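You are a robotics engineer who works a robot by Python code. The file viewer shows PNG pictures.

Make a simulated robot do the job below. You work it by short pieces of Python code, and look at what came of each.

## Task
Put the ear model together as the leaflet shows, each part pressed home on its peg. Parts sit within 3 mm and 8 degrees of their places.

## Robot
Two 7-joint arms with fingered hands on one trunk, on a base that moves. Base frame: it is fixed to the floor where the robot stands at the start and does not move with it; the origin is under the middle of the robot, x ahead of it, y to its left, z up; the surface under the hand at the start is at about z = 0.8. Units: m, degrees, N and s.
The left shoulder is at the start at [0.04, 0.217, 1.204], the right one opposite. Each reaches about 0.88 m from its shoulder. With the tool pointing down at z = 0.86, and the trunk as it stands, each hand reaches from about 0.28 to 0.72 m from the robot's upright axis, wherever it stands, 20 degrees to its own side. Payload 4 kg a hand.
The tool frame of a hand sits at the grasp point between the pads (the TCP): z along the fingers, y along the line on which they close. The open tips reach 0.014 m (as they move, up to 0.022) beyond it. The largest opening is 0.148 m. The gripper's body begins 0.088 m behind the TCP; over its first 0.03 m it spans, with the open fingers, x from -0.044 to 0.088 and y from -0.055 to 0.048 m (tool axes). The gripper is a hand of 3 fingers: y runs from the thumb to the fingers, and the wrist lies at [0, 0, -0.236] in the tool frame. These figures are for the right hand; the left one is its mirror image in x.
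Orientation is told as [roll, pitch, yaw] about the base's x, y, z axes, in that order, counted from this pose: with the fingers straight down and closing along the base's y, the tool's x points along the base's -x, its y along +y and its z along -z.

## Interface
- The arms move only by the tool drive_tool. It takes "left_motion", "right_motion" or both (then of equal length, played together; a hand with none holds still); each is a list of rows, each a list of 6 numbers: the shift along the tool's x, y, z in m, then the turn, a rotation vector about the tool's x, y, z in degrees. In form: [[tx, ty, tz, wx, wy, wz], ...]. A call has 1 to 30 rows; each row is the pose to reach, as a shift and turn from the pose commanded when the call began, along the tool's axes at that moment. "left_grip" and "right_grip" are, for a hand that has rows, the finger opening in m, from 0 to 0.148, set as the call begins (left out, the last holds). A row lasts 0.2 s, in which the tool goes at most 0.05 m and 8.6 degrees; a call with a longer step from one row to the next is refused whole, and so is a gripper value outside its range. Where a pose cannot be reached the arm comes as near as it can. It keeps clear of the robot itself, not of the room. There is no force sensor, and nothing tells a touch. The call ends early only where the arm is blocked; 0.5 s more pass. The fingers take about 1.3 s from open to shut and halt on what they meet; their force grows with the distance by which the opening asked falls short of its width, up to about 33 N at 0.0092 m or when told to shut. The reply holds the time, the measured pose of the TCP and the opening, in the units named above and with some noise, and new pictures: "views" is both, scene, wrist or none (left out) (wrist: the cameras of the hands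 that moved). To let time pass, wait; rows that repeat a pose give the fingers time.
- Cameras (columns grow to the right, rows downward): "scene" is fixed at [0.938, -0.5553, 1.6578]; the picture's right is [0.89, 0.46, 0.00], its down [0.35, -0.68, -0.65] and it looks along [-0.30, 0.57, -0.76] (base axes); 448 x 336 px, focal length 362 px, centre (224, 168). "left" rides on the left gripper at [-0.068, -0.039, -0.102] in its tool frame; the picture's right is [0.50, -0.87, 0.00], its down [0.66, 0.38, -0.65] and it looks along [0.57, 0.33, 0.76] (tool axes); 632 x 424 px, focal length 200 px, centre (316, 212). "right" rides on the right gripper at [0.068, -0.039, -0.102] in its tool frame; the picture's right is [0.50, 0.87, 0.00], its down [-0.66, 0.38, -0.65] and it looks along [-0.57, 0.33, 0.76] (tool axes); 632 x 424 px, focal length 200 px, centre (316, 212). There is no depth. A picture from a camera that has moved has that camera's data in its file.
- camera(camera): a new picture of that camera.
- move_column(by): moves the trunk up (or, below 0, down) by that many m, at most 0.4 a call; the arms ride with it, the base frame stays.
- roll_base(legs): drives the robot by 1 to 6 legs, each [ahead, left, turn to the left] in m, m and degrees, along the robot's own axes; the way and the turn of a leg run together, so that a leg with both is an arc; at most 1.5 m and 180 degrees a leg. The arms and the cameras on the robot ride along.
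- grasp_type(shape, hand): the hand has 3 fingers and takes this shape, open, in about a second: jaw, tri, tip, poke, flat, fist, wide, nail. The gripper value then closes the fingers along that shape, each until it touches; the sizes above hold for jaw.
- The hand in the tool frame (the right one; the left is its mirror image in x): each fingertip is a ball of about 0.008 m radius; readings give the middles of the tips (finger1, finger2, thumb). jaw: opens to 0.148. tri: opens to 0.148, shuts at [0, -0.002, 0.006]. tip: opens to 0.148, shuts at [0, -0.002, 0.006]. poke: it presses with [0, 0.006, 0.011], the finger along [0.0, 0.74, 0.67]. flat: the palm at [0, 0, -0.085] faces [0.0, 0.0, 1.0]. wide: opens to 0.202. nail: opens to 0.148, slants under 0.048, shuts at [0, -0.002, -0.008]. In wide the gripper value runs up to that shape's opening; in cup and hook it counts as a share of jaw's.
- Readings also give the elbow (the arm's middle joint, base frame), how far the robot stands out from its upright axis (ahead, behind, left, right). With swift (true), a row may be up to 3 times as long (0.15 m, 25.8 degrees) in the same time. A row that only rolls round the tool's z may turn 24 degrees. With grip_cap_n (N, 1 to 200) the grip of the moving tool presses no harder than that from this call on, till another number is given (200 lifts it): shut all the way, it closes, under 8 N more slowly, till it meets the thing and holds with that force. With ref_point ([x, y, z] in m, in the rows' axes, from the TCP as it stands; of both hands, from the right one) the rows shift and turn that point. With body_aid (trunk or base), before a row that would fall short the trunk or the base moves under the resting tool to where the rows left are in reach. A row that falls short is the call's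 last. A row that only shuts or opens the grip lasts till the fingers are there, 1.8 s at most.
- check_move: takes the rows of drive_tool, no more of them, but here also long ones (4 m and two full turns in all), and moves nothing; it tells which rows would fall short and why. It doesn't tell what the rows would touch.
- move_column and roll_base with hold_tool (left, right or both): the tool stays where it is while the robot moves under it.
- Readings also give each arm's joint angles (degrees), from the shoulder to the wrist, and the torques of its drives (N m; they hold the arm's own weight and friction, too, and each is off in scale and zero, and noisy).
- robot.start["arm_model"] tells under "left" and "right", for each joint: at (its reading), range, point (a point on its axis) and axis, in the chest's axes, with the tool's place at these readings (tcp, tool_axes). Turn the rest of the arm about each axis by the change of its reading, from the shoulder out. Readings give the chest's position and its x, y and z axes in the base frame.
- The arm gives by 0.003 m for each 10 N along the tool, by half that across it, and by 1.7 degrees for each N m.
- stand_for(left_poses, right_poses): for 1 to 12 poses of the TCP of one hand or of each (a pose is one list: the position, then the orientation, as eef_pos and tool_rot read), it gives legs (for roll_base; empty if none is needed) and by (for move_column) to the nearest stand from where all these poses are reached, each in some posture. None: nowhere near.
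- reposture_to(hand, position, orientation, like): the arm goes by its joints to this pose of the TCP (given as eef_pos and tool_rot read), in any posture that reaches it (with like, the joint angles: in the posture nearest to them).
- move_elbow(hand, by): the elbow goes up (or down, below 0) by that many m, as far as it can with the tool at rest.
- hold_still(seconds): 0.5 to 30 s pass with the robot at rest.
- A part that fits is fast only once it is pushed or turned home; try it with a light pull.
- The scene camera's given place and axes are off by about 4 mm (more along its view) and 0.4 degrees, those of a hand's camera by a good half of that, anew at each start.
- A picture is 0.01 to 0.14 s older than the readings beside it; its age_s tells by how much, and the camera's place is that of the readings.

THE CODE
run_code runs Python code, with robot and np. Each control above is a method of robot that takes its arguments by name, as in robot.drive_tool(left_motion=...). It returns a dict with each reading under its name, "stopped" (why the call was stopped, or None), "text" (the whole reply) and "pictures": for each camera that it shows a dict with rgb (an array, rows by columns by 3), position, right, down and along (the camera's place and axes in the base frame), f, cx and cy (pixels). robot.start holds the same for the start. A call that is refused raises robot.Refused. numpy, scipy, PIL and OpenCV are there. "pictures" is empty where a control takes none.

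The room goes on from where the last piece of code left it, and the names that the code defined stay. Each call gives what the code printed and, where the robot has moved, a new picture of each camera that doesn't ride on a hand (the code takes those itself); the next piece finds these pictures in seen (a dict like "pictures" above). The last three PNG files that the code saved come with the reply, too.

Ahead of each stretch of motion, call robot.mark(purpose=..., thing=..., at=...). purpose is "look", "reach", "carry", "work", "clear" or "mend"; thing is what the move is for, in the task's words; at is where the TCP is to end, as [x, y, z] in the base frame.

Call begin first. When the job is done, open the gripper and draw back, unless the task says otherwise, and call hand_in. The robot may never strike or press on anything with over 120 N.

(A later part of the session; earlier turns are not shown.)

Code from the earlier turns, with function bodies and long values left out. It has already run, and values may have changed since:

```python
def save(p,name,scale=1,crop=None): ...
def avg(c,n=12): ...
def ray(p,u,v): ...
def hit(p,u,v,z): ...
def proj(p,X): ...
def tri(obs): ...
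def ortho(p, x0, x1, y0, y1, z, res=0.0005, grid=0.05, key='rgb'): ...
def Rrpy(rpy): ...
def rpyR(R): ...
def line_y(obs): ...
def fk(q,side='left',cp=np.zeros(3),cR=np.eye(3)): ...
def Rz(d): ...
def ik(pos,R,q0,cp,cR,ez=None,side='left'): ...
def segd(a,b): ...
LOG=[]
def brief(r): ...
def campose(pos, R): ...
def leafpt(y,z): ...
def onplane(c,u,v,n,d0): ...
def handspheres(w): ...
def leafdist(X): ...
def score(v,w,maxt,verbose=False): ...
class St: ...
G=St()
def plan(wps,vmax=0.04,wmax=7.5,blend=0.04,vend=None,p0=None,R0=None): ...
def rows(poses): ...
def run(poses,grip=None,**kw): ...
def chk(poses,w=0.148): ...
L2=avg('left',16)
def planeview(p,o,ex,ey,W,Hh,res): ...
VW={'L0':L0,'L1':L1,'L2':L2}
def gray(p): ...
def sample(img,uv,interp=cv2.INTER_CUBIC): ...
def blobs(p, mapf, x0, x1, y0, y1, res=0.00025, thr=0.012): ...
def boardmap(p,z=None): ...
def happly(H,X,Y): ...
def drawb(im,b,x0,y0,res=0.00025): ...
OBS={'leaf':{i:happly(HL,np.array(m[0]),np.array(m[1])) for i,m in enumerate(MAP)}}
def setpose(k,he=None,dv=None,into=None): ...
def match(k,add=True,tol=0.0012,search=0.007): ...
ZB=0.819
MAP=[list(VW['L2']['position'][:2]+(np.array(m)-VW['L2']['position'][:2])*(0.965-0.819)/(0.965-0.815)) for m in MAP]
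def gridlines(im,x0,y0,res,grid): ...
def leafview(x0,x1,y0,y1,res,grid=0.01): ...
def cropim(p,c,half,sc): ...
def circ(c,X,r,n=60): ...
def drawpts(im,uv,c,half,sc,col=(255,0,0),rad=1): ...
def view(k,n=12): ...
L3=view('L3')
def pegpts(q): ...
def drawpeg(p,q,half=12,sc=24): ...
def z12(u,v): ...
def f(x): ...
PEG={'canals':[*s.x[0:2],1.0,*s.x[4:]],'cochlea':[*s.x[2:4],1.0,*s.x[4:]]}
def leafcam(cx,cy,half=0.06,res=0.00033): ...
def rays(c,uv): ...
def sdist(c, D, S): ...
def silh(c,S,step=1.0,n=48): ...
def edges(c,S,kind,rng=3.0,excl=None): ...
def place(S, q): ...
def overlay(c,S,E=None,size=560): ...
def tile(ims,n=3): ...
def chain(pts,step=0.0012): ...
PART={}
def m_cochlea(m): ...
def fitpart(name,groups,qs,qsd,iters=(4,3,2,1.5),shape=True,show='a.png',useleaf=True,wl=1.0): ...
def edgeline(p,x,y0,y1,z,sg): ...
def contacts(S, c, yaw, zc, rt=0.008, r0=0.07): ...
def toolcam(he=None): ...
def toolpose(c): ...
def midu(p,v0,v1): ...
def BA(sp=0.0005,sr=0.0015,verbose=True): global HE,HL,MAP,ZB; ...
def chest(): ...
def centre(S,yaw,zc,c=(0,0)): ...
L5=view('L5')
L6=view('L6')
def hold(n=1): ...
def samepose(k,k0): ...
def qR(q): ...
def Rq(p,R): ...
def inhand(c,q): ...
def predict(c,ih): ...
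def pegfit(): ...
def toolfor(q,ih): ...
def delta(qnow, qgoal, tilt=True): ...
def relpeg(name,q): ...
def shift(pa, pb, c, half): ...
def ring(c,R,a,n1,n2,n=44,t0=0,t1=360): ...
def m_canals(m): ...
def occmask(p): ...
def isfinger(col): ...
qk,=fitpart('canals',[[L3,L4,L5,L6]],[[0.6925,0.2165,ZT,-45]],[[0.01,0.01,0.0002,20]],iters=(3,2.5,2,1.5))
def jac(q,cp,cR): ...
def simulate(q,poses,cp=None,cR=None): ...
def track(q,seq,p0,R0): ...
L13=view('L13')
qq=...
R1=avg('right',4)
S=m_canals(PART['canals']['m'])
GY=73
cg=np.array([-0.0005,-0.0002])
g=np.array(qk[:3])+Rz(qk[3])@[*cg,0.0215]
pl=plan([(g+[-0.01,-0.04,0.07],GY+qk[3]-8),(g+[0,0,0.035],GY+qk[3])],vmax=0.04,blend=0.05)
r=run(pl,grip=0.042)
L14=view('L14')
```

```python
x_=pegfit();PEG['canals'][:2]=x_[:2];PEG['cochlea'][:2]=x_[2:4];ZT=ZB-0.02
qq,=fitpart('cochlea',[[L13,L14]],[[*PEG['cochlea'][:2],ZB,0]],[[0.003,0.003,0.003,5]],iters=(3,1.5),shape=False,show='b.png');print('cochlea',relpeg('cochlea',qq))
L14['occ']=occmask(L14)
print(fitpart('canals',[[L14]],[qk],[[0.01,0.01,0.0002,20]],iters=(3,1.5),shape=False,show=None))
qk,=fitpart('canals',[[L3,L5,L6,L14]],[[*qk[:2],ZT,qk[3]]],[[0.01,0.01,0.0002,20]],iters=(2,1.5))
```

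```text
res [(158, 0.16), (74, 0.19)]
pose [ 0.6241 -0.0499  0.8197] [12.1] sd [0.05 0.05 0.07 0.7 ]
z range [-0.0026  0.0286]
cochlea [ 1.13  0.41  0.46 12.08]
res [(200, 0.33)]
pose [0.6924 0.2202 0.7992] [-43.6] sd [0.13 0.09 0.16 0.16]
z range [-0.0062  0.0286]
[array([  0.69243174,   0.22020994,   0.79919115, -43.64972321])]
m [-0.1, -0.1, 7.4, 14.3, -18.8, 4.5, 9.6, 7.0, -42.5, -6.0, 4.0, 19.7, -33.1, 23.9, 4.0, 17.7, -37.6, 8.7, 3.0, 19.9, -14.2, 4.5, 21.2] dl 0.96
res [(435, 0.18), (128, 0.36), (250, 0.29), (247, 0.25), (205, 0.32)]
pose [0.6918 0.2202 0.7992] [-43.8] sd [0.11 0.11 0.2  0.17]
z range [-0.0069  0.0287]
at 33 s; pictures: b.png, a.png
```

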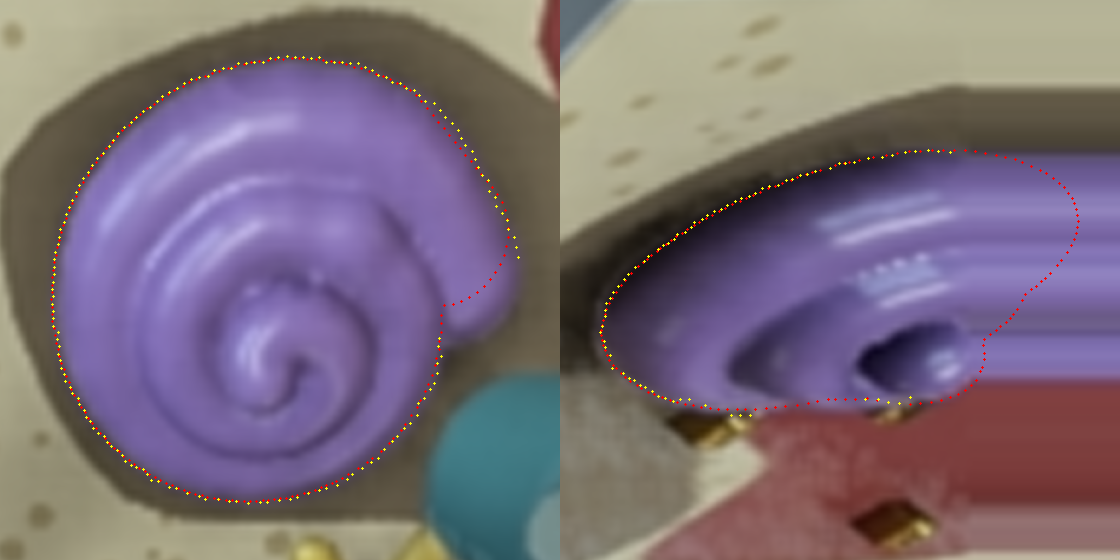

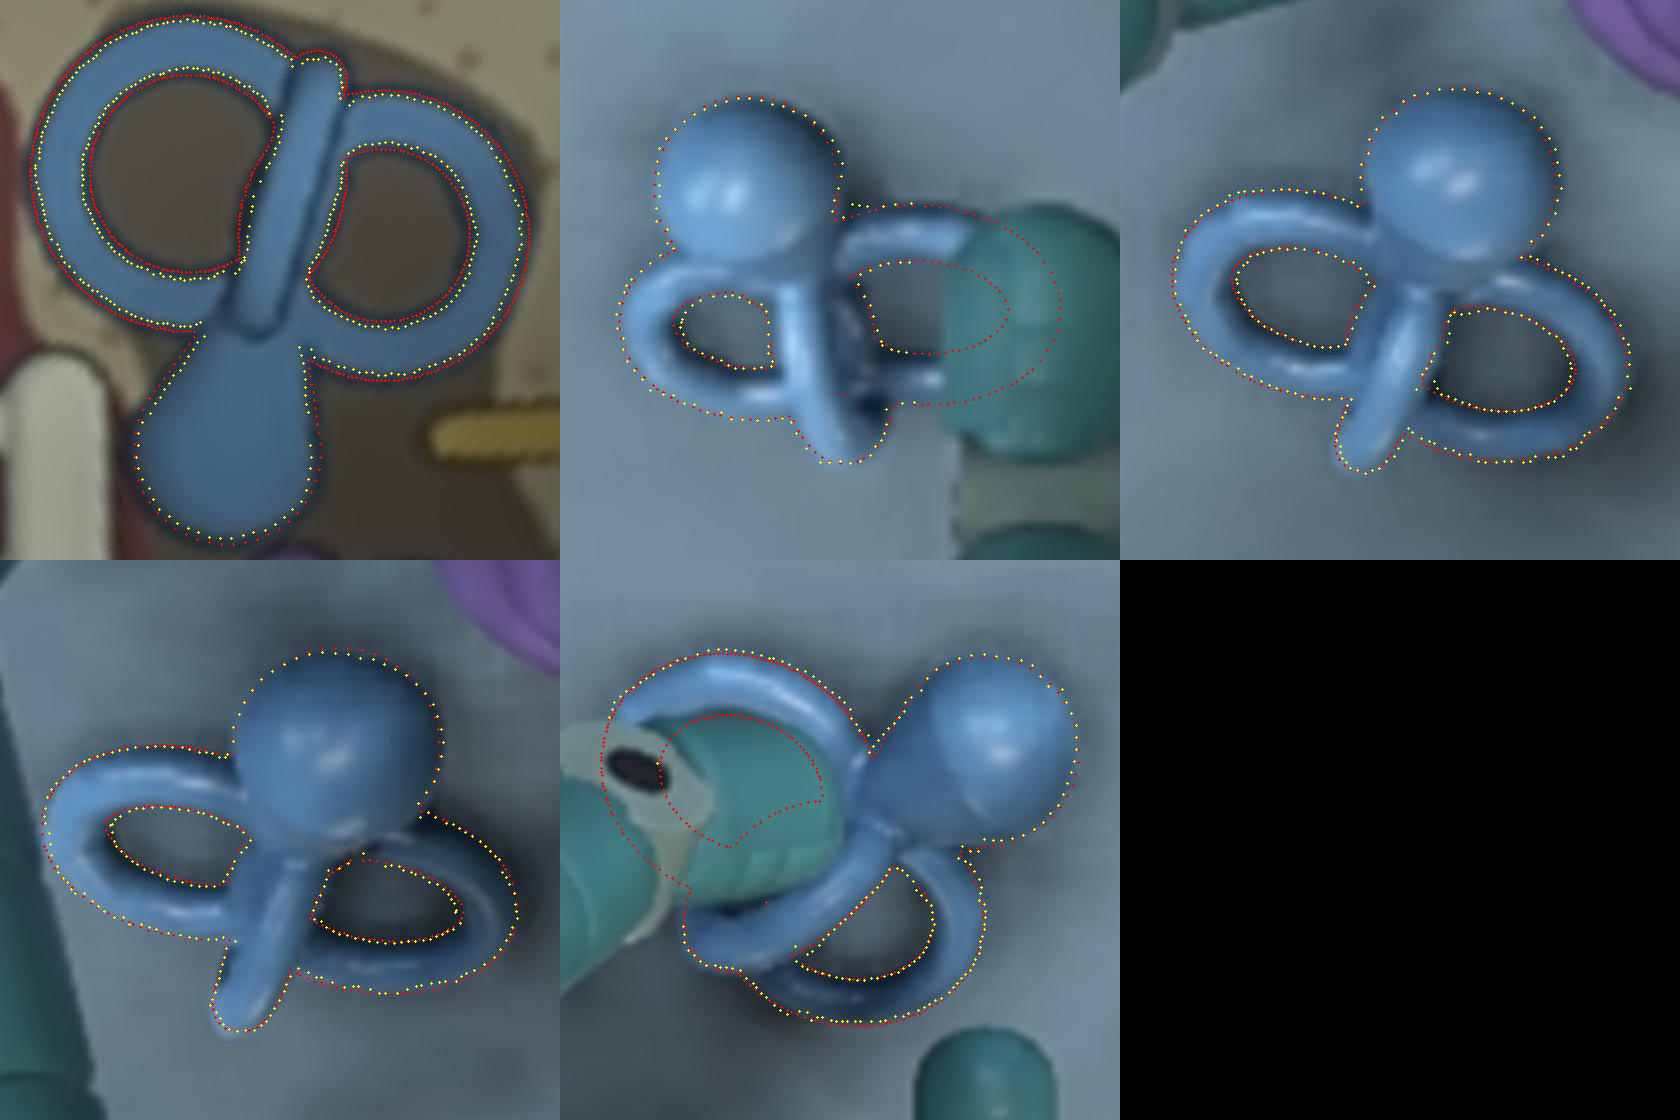

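```python
g=np.array(qk[:3])+Rz(qk[3])@[-0.0003,-0.0002,0.021]-[0.0007,0.0002,0.0005];print(g)
r=run(plan([(g,GY+qk[3]+0.3)],vmax=0.015))
L15=view('L15');save(L15,'l.png',2)
match('L15');BA();L15['occ']=occmask(L15)
q15,=fitpart('canals',[[L15]],[qk],[[0.01,0.01,0.0002,20]],iters=(3,1.5),shape=False,show='a.png')
print(inhand(L15,q15)[0])
```

```text
[0.69076045 0.22006905 0.81974579]
t 34.7 stopped None pos [0.6909, 0.2203, 0.8208] rot [0.1, 0.1, 29.3] w 0.0406 elbow [0.4498, 0.282, 1.1867]
  q [73.6, 51.2, -108.9, 44.1, -93.1, 71.5, -60.3] tq [16.19, 1.91, 3.93, -3.61, 0.01, -0.27, -0.23] chest [-0.0319, -0.0023, 1.2656] base [-0.0318, -0.0022, -30.0]
  cmd [0.6908 0.2201 0.8197] [ 0.   0.  29.5] tips [[-0.0246, 0.0135, 0.0064], [0.0254, 0.0139, 0.0058], [-0.0003, -0.0294, 0.006]]
L15 blobs 42 matched 25 shift [-0.003  -0.0015]
HE [-1.   -1.58 -1.4  -5.9   5.43  3.17  0.07] sd [0.31 1.35 1.54 0.61 1.01 1.07 0.48] ZB 0.81919 2.0
leaf 93 med 0.058 
L10 28 med 0.045 [-0.   0.5  0.3 -0.  -0.4 -0.1] tool-cmd [ 1.1 -1.5  3.6] [-0.08  0.17 -0.22]
L11 28 med 0.033 [-0.1  0.5  0.3 -0.4 -0.3 -0.1] tool-cmd [ 1.3 -1.8  6.1] [-0.16  0.16 -0.2 ]
L12 31 med 0.046 [-0.1  0.5  0.3 -0.  -0.3  0.1] tool-cmd [ 1.  -1.6 -1. ] [-0.04  0.21 -0.31]
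L13 57 med 0.061 [ 0.3 -1.1 -0.2  1.3  1.3  0.4] tool-cmd [-0.2 -1.6 -0.1] [-0.05 -0.27 -0.51]
L14 57 med 0.117 [ 0.9 -0.4  0.5 -0.1 -0.9  1. ] tool-cmd [0.9 0.4 0.7] [-0.01  0.18 -0.35]
L15 33 med 0.167 [-1.5  0.4  0.5  0.5  0.2 -1.6] tool-cmd [0.1 0.4 0.9] [ 0.07  0.14 -0.03]
res [(173, 0.32)]
pose [0.6916 0.2208 0.7987] [-43.6] sd [0.15 0.09 0.14 0.16]
z range [-0.0069  0.0287]
[-0.00090421 -0.0001103   0.02187997]
at 35 s; pictures: scene, l.png, a.png
```

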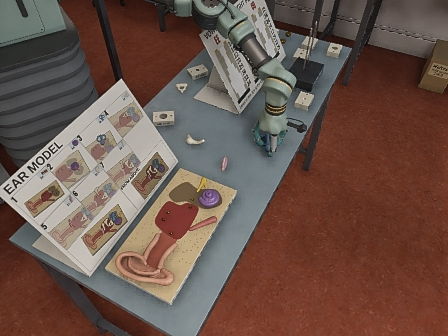

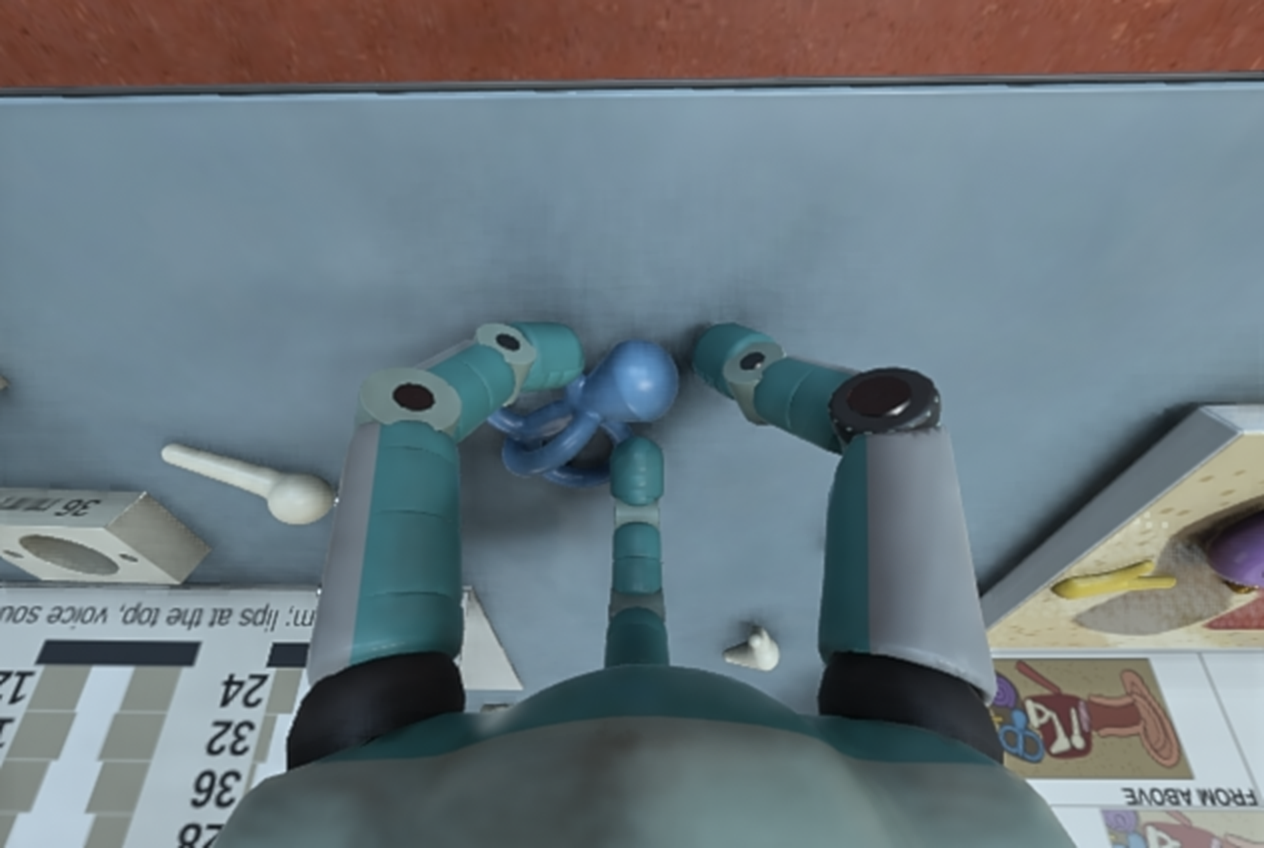

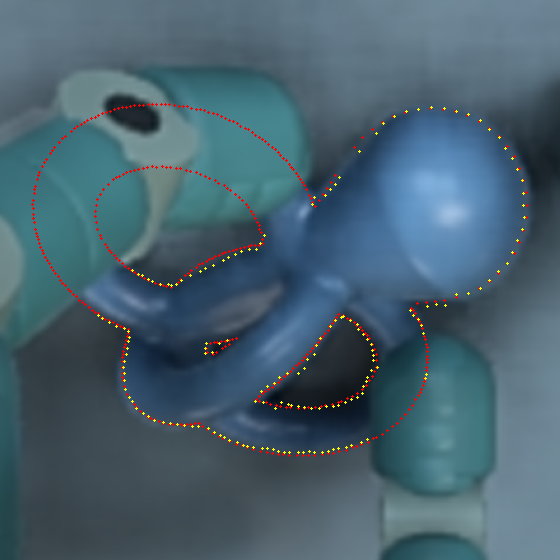

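```python
def cleanmap(good):
    global MAP
    keep=sorted({i for k in good for i in OBS.get(k,{})});idx={i:j for j,i in enumerate(keep)}
    MAP=[MAP[i] for i in keep]
    for k in OBS: OBS[k]={idx[i]:uv for i,uv in OBS[k].items() if i in idx}
    for k in OBS:
        if k!='leaf' and OBS[k]:
            ids=list(OBS[k]);e=np.linalg.norm(proj(VW[k],np.c_[np.array(MAP)[ids],np.full(len(ids),ZB)])-np.array([OBS[k][i] for i in ids]),axis=1)
            OBS[k]={i:OBS[k][i] for i,ee in zip(ids,e) if ee<0.45}
GOOD=['leaf','L1','L2','L3','L8','L9','L13']
cleanmap(GOOD)
r=run(hold(1),grip=0.0,grip_cap_n=20)
L16=view('L16');match('L16',add=False);BA();L16['occ']=occmask(L16);ZT=ZB-0.02
q16,=fitpart('canals',[[L16]],[[*qk[:2],ZT,qk[3],0,0]],[[0.01,0.01,0.0007,20,2,2]],iters=(4,2.5,1.5),shape=False,show='a.png')
IH=inhand(L16,q16);print(IH[0])
save(np.hstack([cropim(p,(305,200),60,6) for p in (L15,L16)]),'b.png')
```

```text
t 36.1 stopped None pos [0.6909, 0.2204, 0.8203] rot [0.1, 0.1, 29.3] w 0.0202 elbow [0.4498, 0.282, 1.1867]
  q [73.5, 51.2, -108.9, 44.1, -93.1, 71.5, -60.3] tq [16.72, 2.2, 4.19, -4.4, -0.01, -0.27, -0.13] chest [-0.0319, -0.0023, 1.2656] base [-0.0318, -0.0023, -30.0]
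  cmd [0.6908 0.2201 0.8197] [ 0.   0.  29.5] tips [[-0.0155, 0.0089, 0.0058], [0.0159, 0.0102, 0.0049], [-0.0001, -0.0158, 0.0068]]
L16 blobs 39 matched 25 shift [-0.0025 -0.0015]
HE [-1.03 -1.47 -1.29 -5.82  5.65  2.93  0.09] sd [0.31 1.35 1.53 0.57 0.99 1.05 0.48] ZB 0.81913 2.0
leaf 93 med 0.054 
L11 28 med 0.038 [-0.1  0.5  0.3 -0.3 -0.4 -0.1] tool-cmd [ 1.3 -1.8  6.1] [-0.16  0.17 -0.2 ]
L12 31 med 0.036 [-0.1  0.5  0.2 -0.  -0.3  0.1] tool-cmd [ 1.  -1.6 -1. ] [-0.04  0.22 -0.31]
L13 57 med 0.06 [ 0.3 -1.1 -0.2  1.4  1.4  0.4] tool-cmd [-0.2 -1.7 -0.1] [-0.05 -0.27 -0.51]
L14 38 med 0.124 [ 1.1 -0.4  0.4 -0.2 -1.1  1.2] tool-cmd [1.1 0.4 0.6] [-0.01  0.19 -0.36]
L15 19 med 0.189 [-1.3  0.3  0.4  0.5  0.1 -1.4] tool-cmd [0.3 0.3 0.8] [ 0.07  0.15 -0.04]
L16 25 med 0.167 [-0.9  0.2  0.5 -0.2 -0.4  0.3] tool-cmd [0.6 0.4 0.4] [ 0.11  0.15 -0.15]
res [(136, 0.34)]
pose [0.6908 0.2212 0.7986] [-44.3   1.5  -1.4] sd [0.25 0.13 0.36 0.28 0.39 0.21]
z range [-0.0069  0.0287]
[0.00012326 0.0008645  0.02154055]
at 36 s; pictures: scene, a.png, b.png
```

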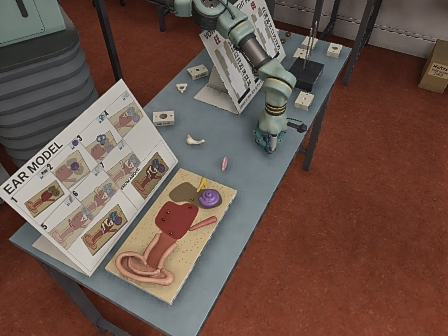

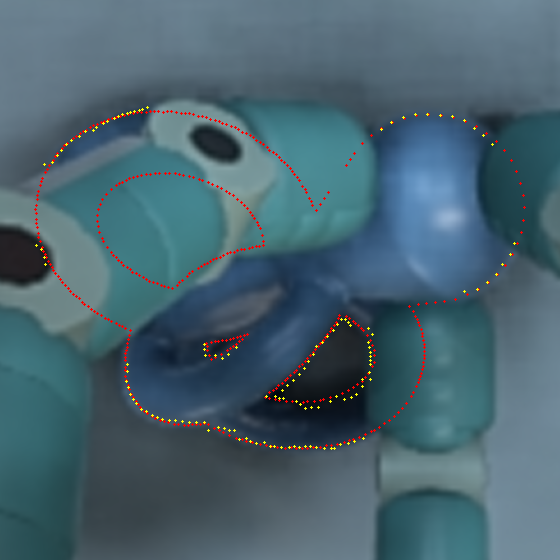

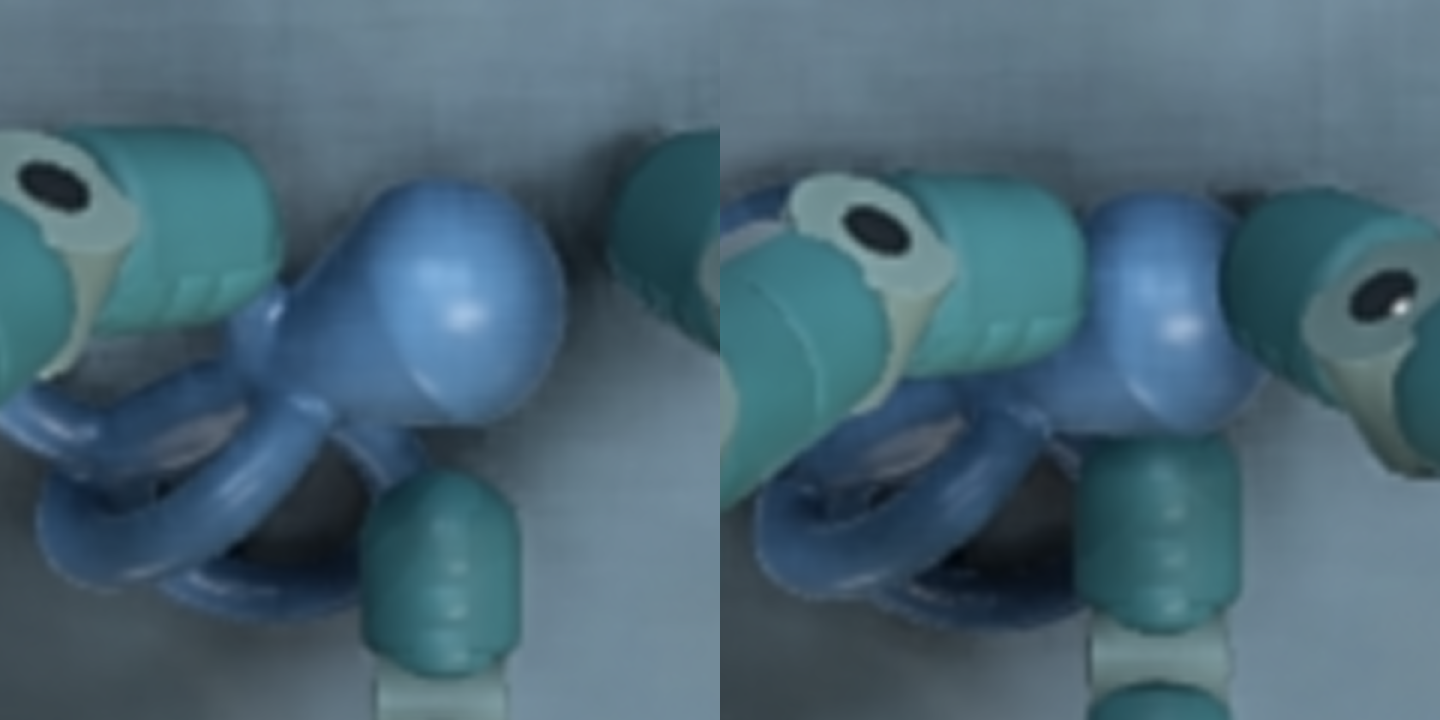

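```python
q16,=fitpart('canals',[[L16]],[[*qk[:2],ZT,qk[3],0,0]],[[0.01,0.01,0.0002,20,0.15,0.15]],iters=(4,2.5,1.5),shape=False,show=None)
IH=inhand(L16,q16);print(IH[0])
x_=pegfit();PEG['canals'][:2]=x_[:2];PEG['cochlea'][:2]=x_[2:4]
tp,tR=toolfor([*PEG['canals'][:2],ZB+0.016,0],IH);tp-=[0.0008,-0.0005,0.0008];print(tp,rpyR(tR))
pl=plan([(G.p+[-0.004,-0.004,0.075],G.R),(tp+[0.004,0.02,0.045],tR),(tp,tR)],vmax=0.04,blend=0.045);chk(pl,0.02)
q,pts,cl=simulate(G.r['left_joint angles'],pl);print(np.round(q),cl)
robot.mark(purpose='carry',thing='semicircular canals',at=list(map(float,tp-[0,0,0.016])))
r=run(pl)
L17=view('L17');save(L17,'l.png',2)
save(np.hstack([cropim(p,(305,200),60,6) for p in (L16,L17)]),'b.png')
```

```text
res [(136, 0.43)]
pose [0.6906 0.2214 0.7988] [-43.9  -0.1  -0.2] sd [0.17 0.12 0.16 0.22 0.14 0.12]
z range [-0.0069  0.0287]
[0.00019624 0.00104609 0.0213472 ]
[ 0.58181489 -0.07537862  0.85567214] [ 0.31695427  0.22661599 73.23883309]
12 every row is in reach
left fingertips at the last pose, as now bent (base frame): [[0.577, -0.057, 0.851], [0.567, -0.086, 0.852], [0.597, -0.079, 0.851]]
min leaflet clearance 0.10891420584027747
[  81.   31. -108.   70. -111.   78.   31.] 0.12057904922795387
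t 39.1 stopped None pos [0.5824, -0.0753, 0.8565] rot [0.4, 0.3, 72.9] w 0.0201 elbow [0.4701, 0.1574, 1.209]
  q [82.0, 32.1, -109.1, 72.2, -110.9, 77.5, 32.0] tq [20.64, -1.38, 6.15, -2.61, -0.1, -0.24, -0.08] chest [-0.0315, -0.0017, 1.263] base [-0.0318, -0.0022, -30.0]
  cmd [ 0.5818 -0.0754  0.8557] [ 0.3  0.2 73.2] tips [[-0.0155, 0.0089, 0.0058], [0.0159, 0.0102, 0.0049], [0.0003, -0.0163, 0.0051]]
at 39 s; pictures: scene, l.png, b.png
```

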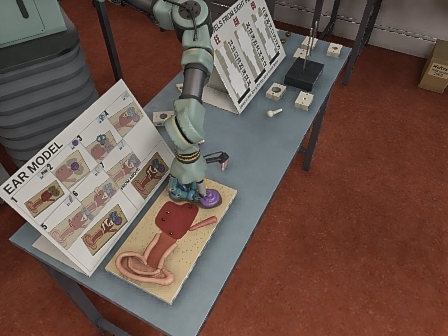

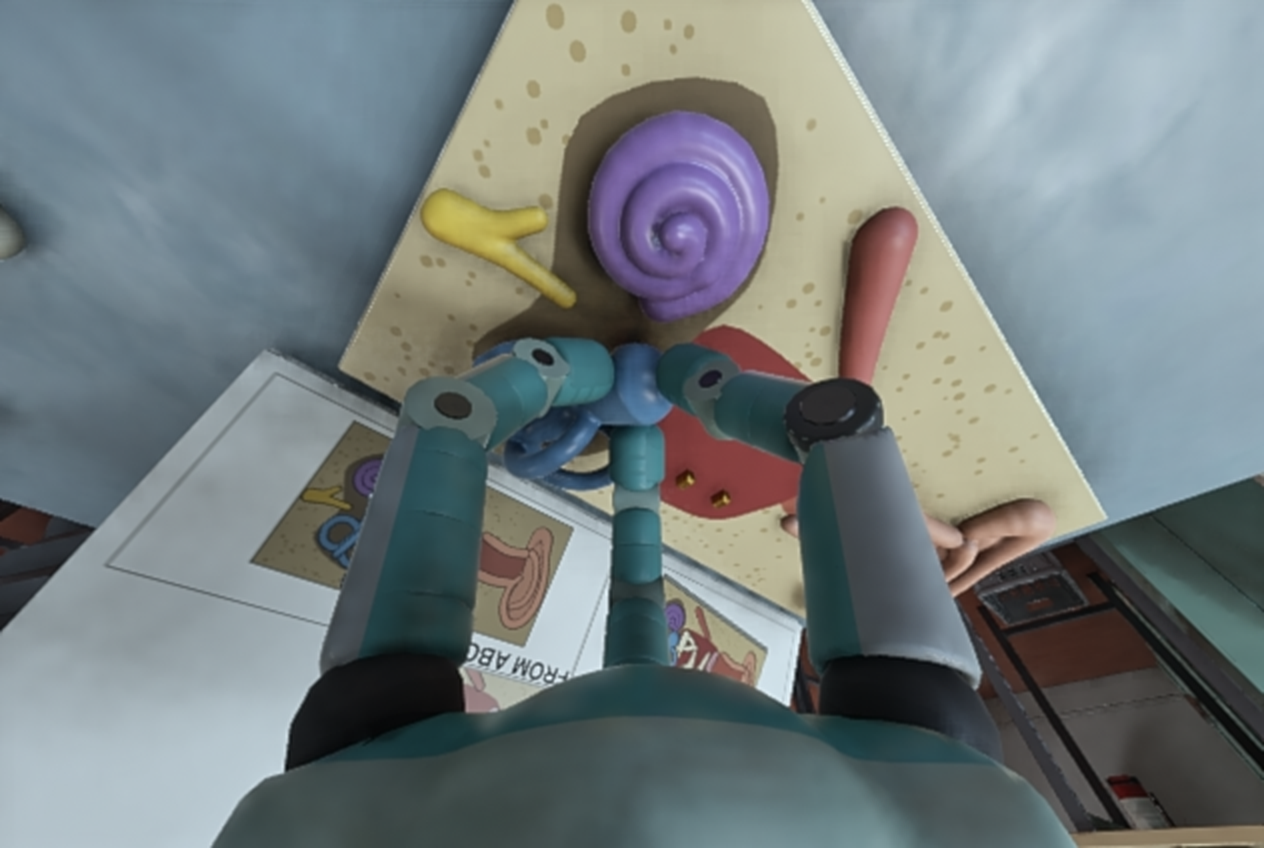

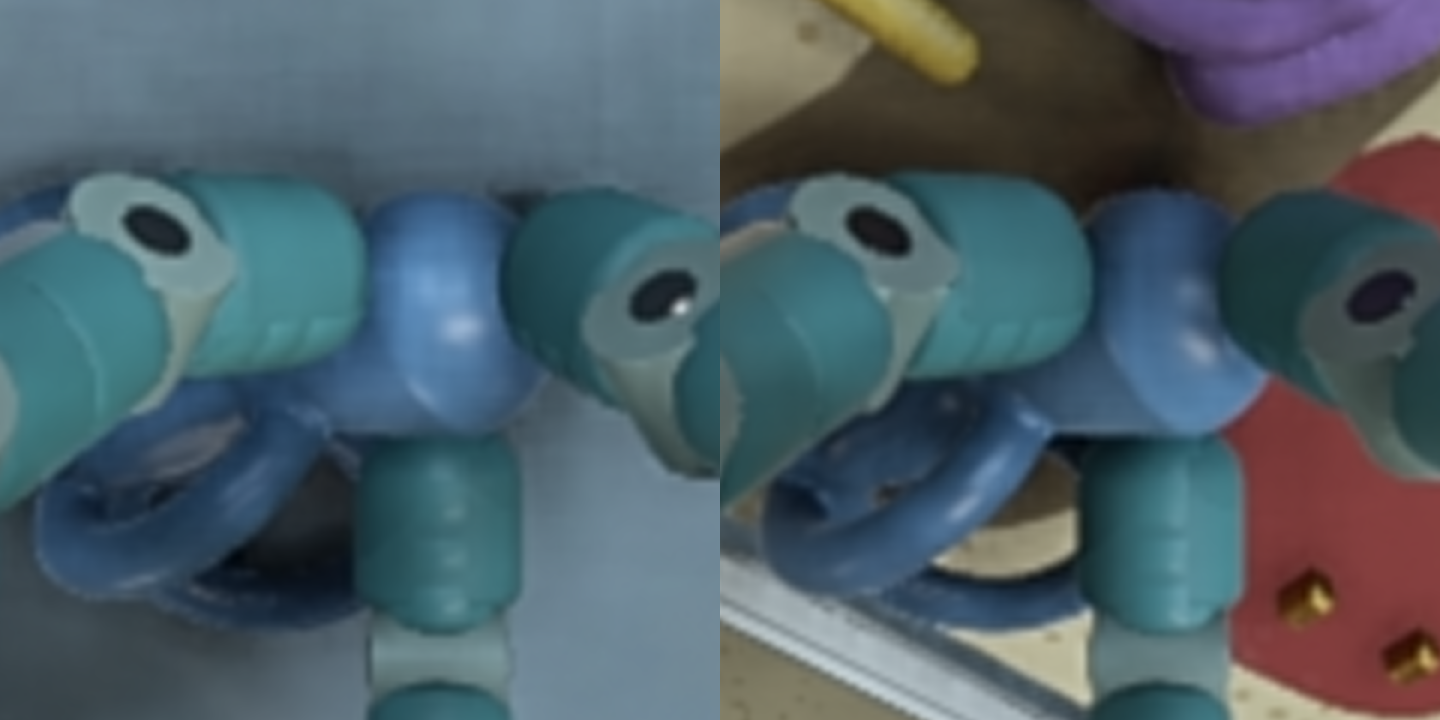

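```python
match('L17');GOOD.append('L17');BA();L17['occ']=occmask(L17)
x_=pegfit();PEG['canals'][:2]=x_[:2];PEG['cochlea'][:2]=x_[2:4]
qp=predict(L17,IH);print('pred',relpeg('canals',qp))
q17,=fitpart('canals',[[L17]],[qp],[[0.002,0.002,0.0003,3,1,1]],iters=(2.5,1.5),shape=False,show='a.png');print('fit',relpeg('canals',q17))
qq,=fitpart('cochlea',[[L13,L17]],[[*PEG['cochlea'][:2],ZB,0]],[[0.003,0.003,0.003,2]],iters=(2,1.5),shape=False,show='b.png');print('cochlea',relpeg('cochlea',qq))
save(np.hstack([drawpeg(L13,PEG['canals']),drawpeg(L2,PEG['canals'])]),'c.png')
```

```text
L17 blobs 94 matched 62 shift [-0.001  0.001]
HE [-1.23 -1.86 -1.55 -5.64  5.43  3.4   0.18] sd [0.23 1.32 1.51 0.52 0.81 0.89 0.43] ZB 0.81891 2.0
leaf 93 med 0.062 
L12 31 med 0.039 [ 0.   0.5  0.2  0.  -0.3  0.2] tool-cmd [ 1.1 -1.6 -1.1] [-0.04  0.21 -0.32]
L13 57 med 0.061 [ 0.3 -1.2 -0.2  1.3  1.4  0.5] tool-cmd [-0.1 -1.7 -0.1] [-0.05 -0.27 -0.51]
L14 38 med 0.123 [ 1.1 -0.5  0.5 -0.1 -0.9  1.1] tool-cmd [1.1 0.3 0.6] [-0.01  0.18 -0.36]
L15 19 med 0.194 [-1.3  0.2  0.4  0.5  0.3 -1.5] tool-cmd [0.3 0.2 0.8] [ 0.06  0.14 -0.04]
L16 25 med 0.175 [-0.9  0.1  0.5 -0.1 -0.2  0.2] tool-cmd [0.6 0.3 0.4] [ 0.11  0.14 -0.14]
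L17 89 med 0.029 [-0.4  0.5  0.2  0.3 -1.3 -0.4] tool-cmd [ 0.  -0.6  1.1] [-0.02  0.08 -0.22]
pred [-1.15  0.22 16.57 -0.22 -0.02  0.08]
res [(122, 0.25)]
pose [ 0.5822 -0.076   0.8357] [-1.2  1.4  0.1] sd [0.18 0.17 0.24 0.25 0.24 0.24]
z range [-0.0069  0.0287]
fit [ 0.47  0.12 16.77 -1.17  1.36  0.15]
res [(170, 0.4), (167, 0.1)]
pose [ 0.6245 -0.0502  0.8205] [-0.] sd [0.04 0.03 0.08 0.23]
z range [-0.0026  0.0286]
cochlea [ 1.08  0.03  1.56 -0.04]
at 39 s; pictures: a.png, b.png, c.png
```

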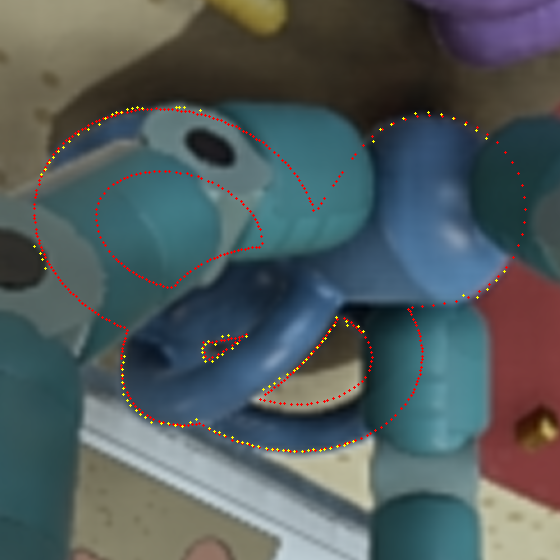

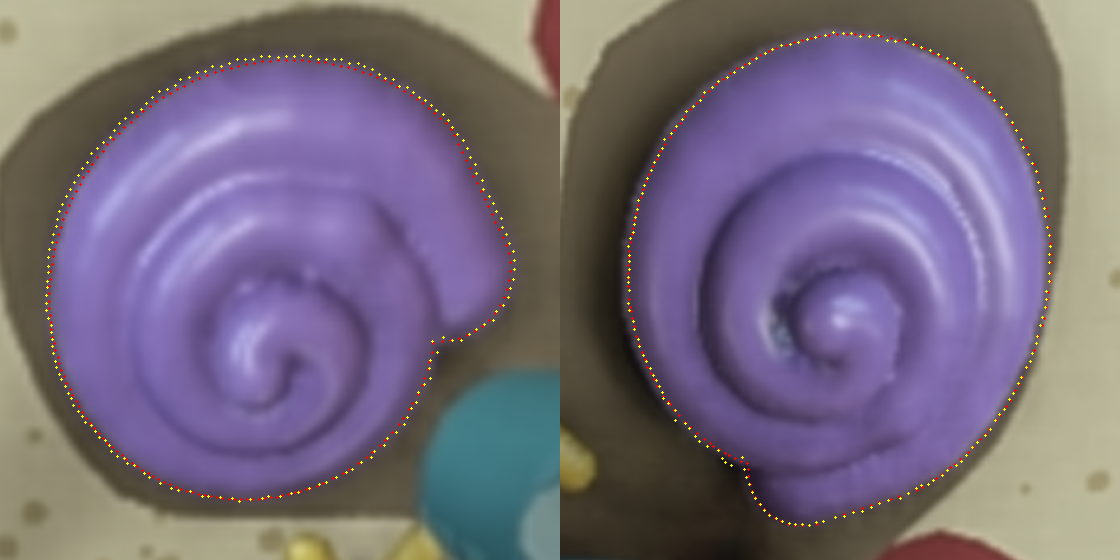

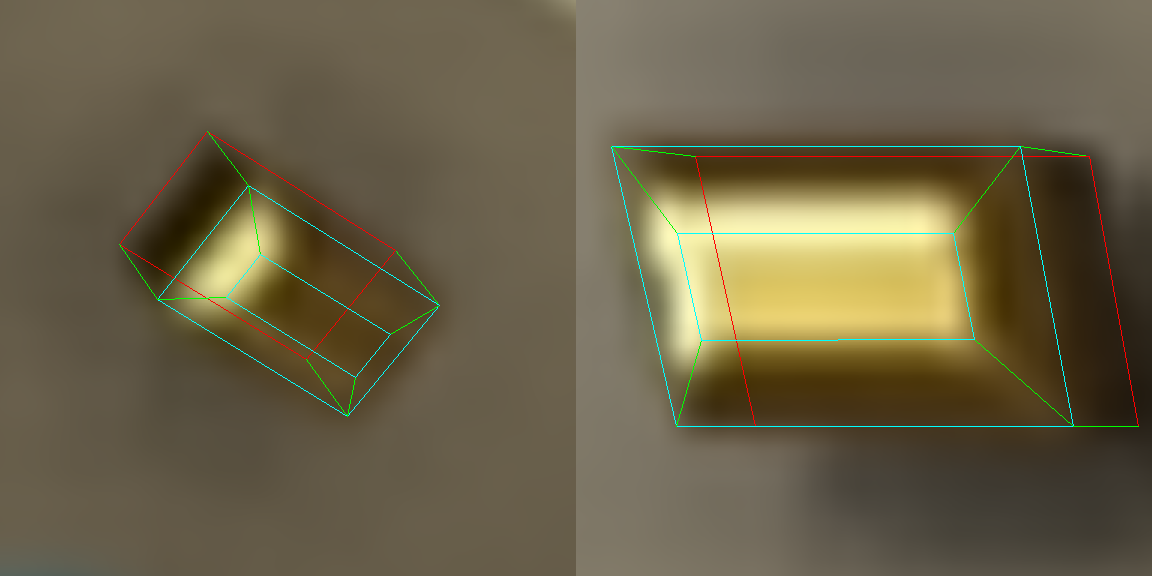

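```python
qn=np.array([PEG['canals'][0]-0.0004,PEG['canals'][1]+0.00015,qp[2],-0.7,0,0])
goal=np.array([PEG['canals'][0]+0.0001,PEG['canals'][1]+0.0001,ZB,0])
w1=delta(qn,goal+[0,0,0.010,0],False);w2=delta(qn,goal+[0,0,0.003,0],False)
pl=plan([w1,w2],vmax=0.004,blend=0.002);print(len(pl))
r=run(pl)
L18=view('L18');match('L18',add=False);BA()
qp=predict(L18,IH);print('pred',relpeg('canals',qp))
print('ball shift',shift(L17,L18,(320,192),8),'arch shift',shift(L17,L18,(275,225),12))
save(np.hstack([cropim(p,(305,200),60,6) for p in (L17,L18)]),'b.png')
```

```text
6
t 40.8 stopped None pos [0.5815, -0.075, 0.8443] rot [0.1, 0.2, 73.8] w 0.0198 elbow [0.4715, 0.1531, 1.1986]
  q [80.4, 31.7, -108.9, 70.9, -111.2, 76.2, 32.7] tq [19.42, -0.54, 4.86, -2.58, 0.13, 0.16, -0.1] chest [-0.0315, -0.0017, 1.263] base [-0.0318, -0.0022, -30.0]
  cmd [ 0.5823 -0.0754  0.8421] [ 0.3  0.2 73.9] tips [[-0.0155, 0.0089, 0.0058], [0.0159, 0.0102, 0.0049], [0.0001, -0.015, 0.0065]]
L18 blobs 97 matched 82 shift [-0.0005  0.001 ]
HE [-1.4  -1.97 -1.63 -5.61  5.04  3.77  0.25] sd [0.2  1.31 1.51 0.48 0.74 0.82 0.42] ZB 0.81889 2.0
leaf 93 med 0.068 
L13 57 med 0.058 [ 0.4 -1.2 -0.2  1.2  1.4  0.5] tool-cmd [-0.1 -1.8 -0.1] [-0.05 -0.27 -0.51]
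L14 38 med 0.131 [ 1.1 -0.6  0.5 -0.2 -0.8  1.1] tool-cmd [1.1 0.2 0.6] [-0.01  0.17 -0.35]
L15 19 med 0.198 [-1.3  0.1  0.4  0.5  0.4 -1.6] tool-cmd [0.3 0.1 0.8] [ 0.07  0.13 -0.03]
L16 25 med 0.181 [-0.9  0.1  0.6 -0.1 -0.1  0.1] tool-cmd [0.6 0.3 0.4] [ 0.11  0.14 -0.14]
L17 89 med 0.052 [-0.1  0.2  0.3  0.1 -1.4 -0.3] tool-cmd [ 0.3 -0.9  1.2] [-0.01  0.08 -0.22]
L18 82 med 0.053 [-0.5  0.5 -0.3  0.3 -0.1 -0.1] tool-cmd [0.5 0.1 1.5] [-0.07 -0.08 -0.12]
pred [-0.13  0.84  3.36  0.58 -0.07 -0.08]
ball shift [ 0.45 -0.11] arch shift [-1.21 -2.12]
at 41 s; pictures: scene, b.png
```

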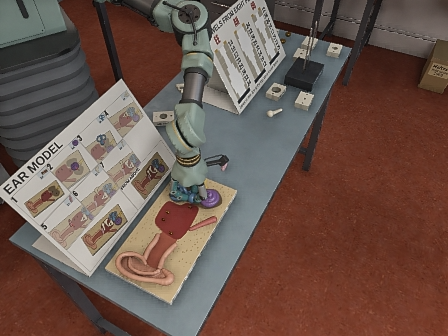

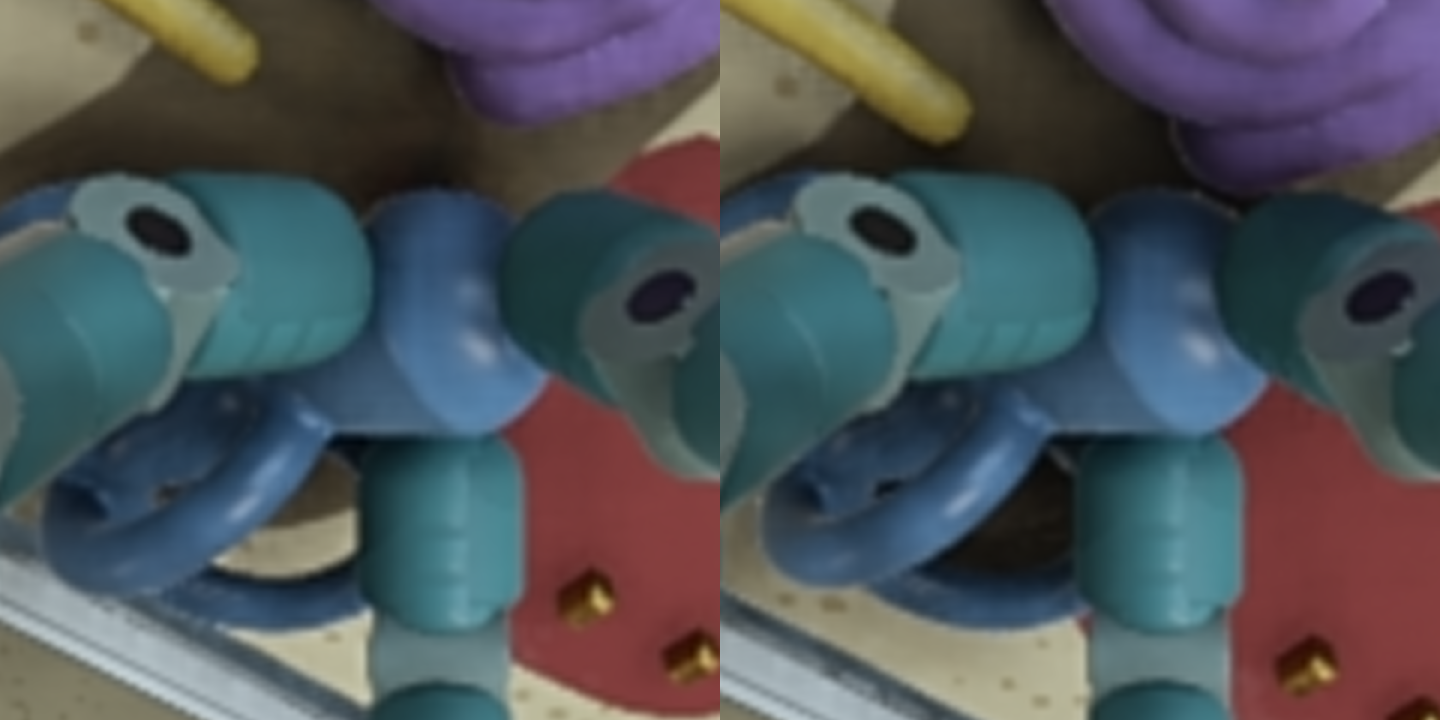

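```python
robot.mark(purpose='work',thing='semicircular canals',at=list(map(float,G.p-[0,0,0.008])))
p0=G.p.copy()+[0,0.0007,0]
r=run([(p0-[0,0,d],G.R) for d in (0.002,0.0045,0.007,0.0085)])
L19=view('L19');match('L19',add=False);BA()
qp=predict(L19,IH);print('pred',relpeg('canals',qp))
print('ball shift',shift(L17,L19,(320,192),8),'arch shift',shift(L18,L19,(275,225),12))
save(np.hstack([cropim(p,(305,200),60,6) for p in (L18,L19)]),'b.png')
L19['occ']=occmask(L19)
q19,=fitpart('canals',[[L19]],[qp],[[0.002,0.002,0.002,3,2,2]],iters=(3,1.5),shape=False,show='a.png');print('fit',relpeg('canals',q19))
```

```text
t 42.0 stopped None pos [0.5829, -0.0748, 0.8396] rot [0.2, 0.3, 73.8] w 0.0198 elbow [0.4678, 0.1514, 1.1984]
  q [80.0, 31.4, -108.8, 70.2, -111.2, 75.8, 32.6] tq [15.3, -1.34, 3.14, -3.09, -0.24, -0.32, -0.18] chest [-0.0316, -0.0018, 1.2631] base [-0.0317, -0.0022, -30.0]
  cmd [ 0.5823 -0.0747  0.8336] [ 0.3  0.2 73.9] tips [[-0.0138, 0.0091, 0.0054], [0.0159, 0.0102, 0.0049], [0.0007, -0.0145, 0.0056]]
L19 blobs 98 matched 84 shift [-0.0005 -0.0005]
HE [-1.43 -1.84 -1.55 -5.64  4.97  3.91  0.32] sd [0.18 1.31 1.51 0.46 0.71 0.78 0.41] ZB 0.81896 1.99
leaf 93 med 0.063 
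L14 38 med 0.131 [ 1.1 -0.5  0.5 -0.1 -0.8  1. ] tool-cmd [1.1 0.3 0.7] [-0.01  0.18 -0.35]
L15 19 med 0.197 [-1.3  0.2  0.4  0.6  0.3 -1.6] tool-cmd [0.3 0.2 0.8] [ 0.06  0.14 -0.03]
L16 25 med 0.192 [-0.9  0.1  0.6 -0.1 -0.2  0.1] tool-cmd [0.6 0.3 0.4] [ 0.1   0.14 -0.14]
L17 89 med 0.053 [-0.   0.4  0.3  0.1 -1.4 -0.4] tool-cmd [ 0.4 -0.7  1.2] [-0.01  0.08 -0.22]
L18 82 med 0.053 [-0.4  0.7 -0.3  0.3 -0.1 -0.2] tool-cmd [0.6 0.3 1.5] [-0.07 -0.08 -0.11]
L19 84 med 0.061 [-0.2 -0.5 -0.2 -0.5  0.3  0.6] tool-cmd [ 1.1 -1.1  6.4] [-0.13 -0.11 -0.09]
pred [ 0.48  0.3  -0.29  0.61 -0.13 -0.11]
ball shift [0.62 0.53] arch shift [0.65 0.93]
res [(127, 0.19)]
pose [ 0.5843 -0.0753  0.8206] [-0.6  2.4 -0.8] sd [0.25 0.22 0.4  0.29 0.25 0.34]
z range [-0.0069  0.0287]
fit [ 2.55  0.83  1.6  -0.59  2.42 -0.77]
at 42 s; pictures: scene, b.png, a.png
```

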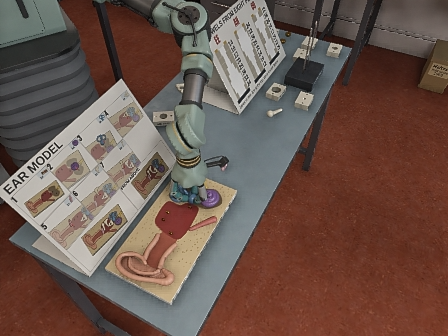

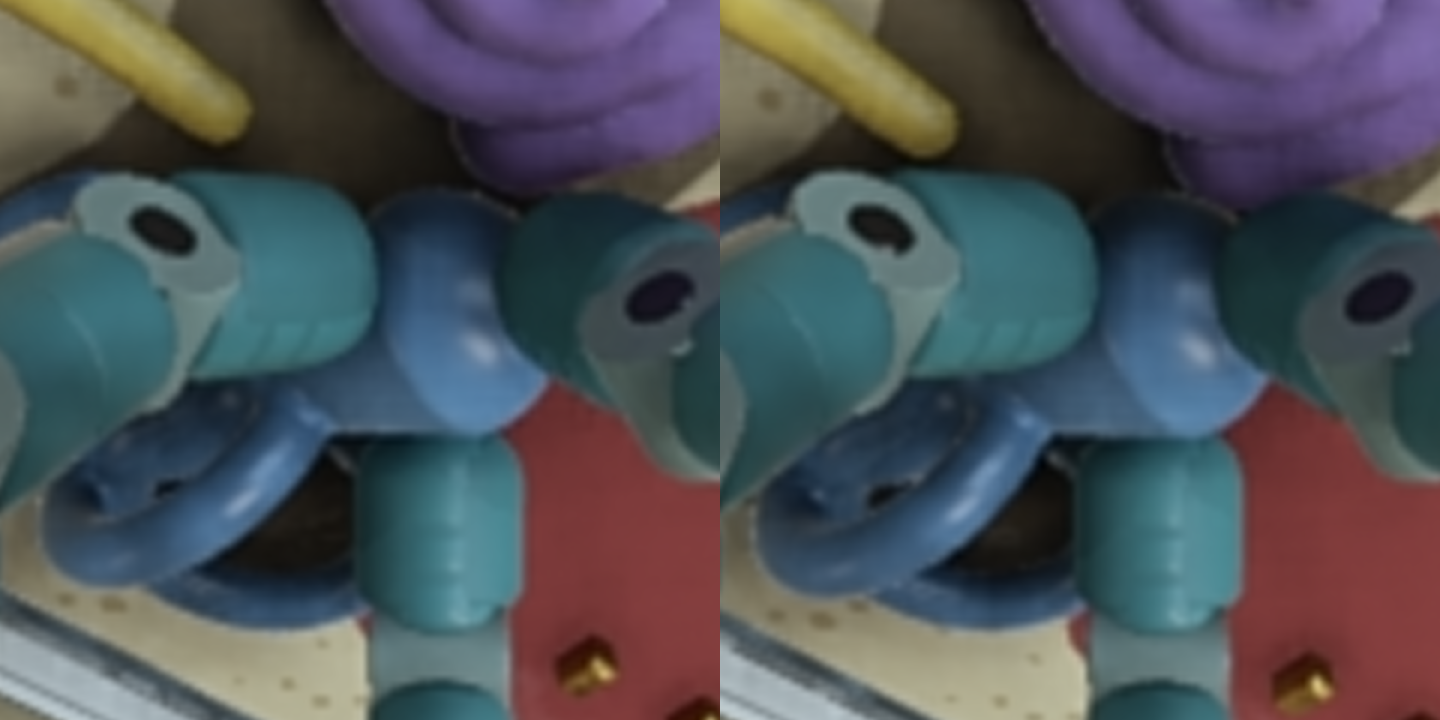

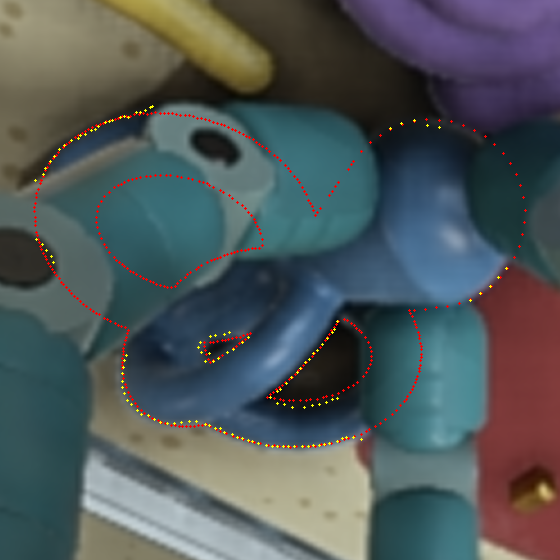

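```python
p0=G.p.copy()
r=run([(p0+[0,0,d],G.R) for d in (0.004,0.008)])
L20=view('L20');match('L20',add=False);BA()
qp=predict(L20,IH);print('pred',relpeg('canals',qp))
print('ball shift',shift(L17,L20,(320,192),8),'arch shift',shift(L19,L20,(275,225),12))
```

```text
t 42.8 stopped None pos [0.5839, -0.0749, 0.8418] rot [0.3, 0.2, 73.7] w 0.0196 elbow [0.4681, 0.1492, 1.2]
  q [80.1, 31.6, -108.9, 70.5, -111.2, 76.0, 32.5] tq [20.36, 0.89, 4.74, -2.78, 0.01, 0.59, -0.17] chest [-0.0315, -0.0019, 1.2629] base [-0.0318, -0.0022, -30.0]
  cmd [ 0.5823 -0.0747  0.8416] [ 0.3  0.2 73.9] tips [[-0.0138, 0.0081, 0.0049], [0.0166, 0.0093, 0.0046], [-0.0009, -0.0162, 0.0064]]
L20 blobs 99 matched 86 shift [ 0.001 -0.   ]
HE [-1.31 -1.72 -1.57 -5.73  5.2   3.56  0.35] sd [0.17 1.31 1.5  0.44 0.68 0.76 0.4 ] ZB 0.8191 1.99
leaf 93 med 0.064 
L15 19 med 0.201 [-1.3  0.2  0.4  0.6  0.2 -1.6] tool-cmd [0.3 0.2 0.8] [ 0.06  0.14 -0.03]
L16 25 med 0.198 [-0.9  0.1  0.6 -0.1 -0.3  0.1] tool-cmd [0.6 0.3 0.4] [ 0.11  0.15 -0.14]
L17 89 med 0.058 [-0.2  0.6  0.3  0.2 -1.5 -0.5] tool-cmd [ 0.2 -0.5  1.2] [-0.01  0.09 -0.21]
L18 82 med 0.051 [-0.6  0.8 -0.3  0.4 -0.2 -0.3] tool-cmd [0.4 0.4 1.5] [-0.08 -0.07 -0.11]
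L19 84 med 0.062 [-0.4 -0.4 -0.2 -0.4  0.1  0.5] tool-cmd [ 0.9 -1.   6.4] [-0.13 -0.1  -0.09]
L20 86 med 0.06 [ 0.7 -0.6 -0.2 -1.   1.5  0.9] tool-cmd [ 0.4 -0.6 -0.5] [-0.06 -0.06 -0.22]
pred [-0.2   0.91  0.62  0.48 -0.06 -0.06]
ball shift [ 0.69 -0.74] arch shift [ 0.95 -0.95]
at 43 s; pictures: scene
```

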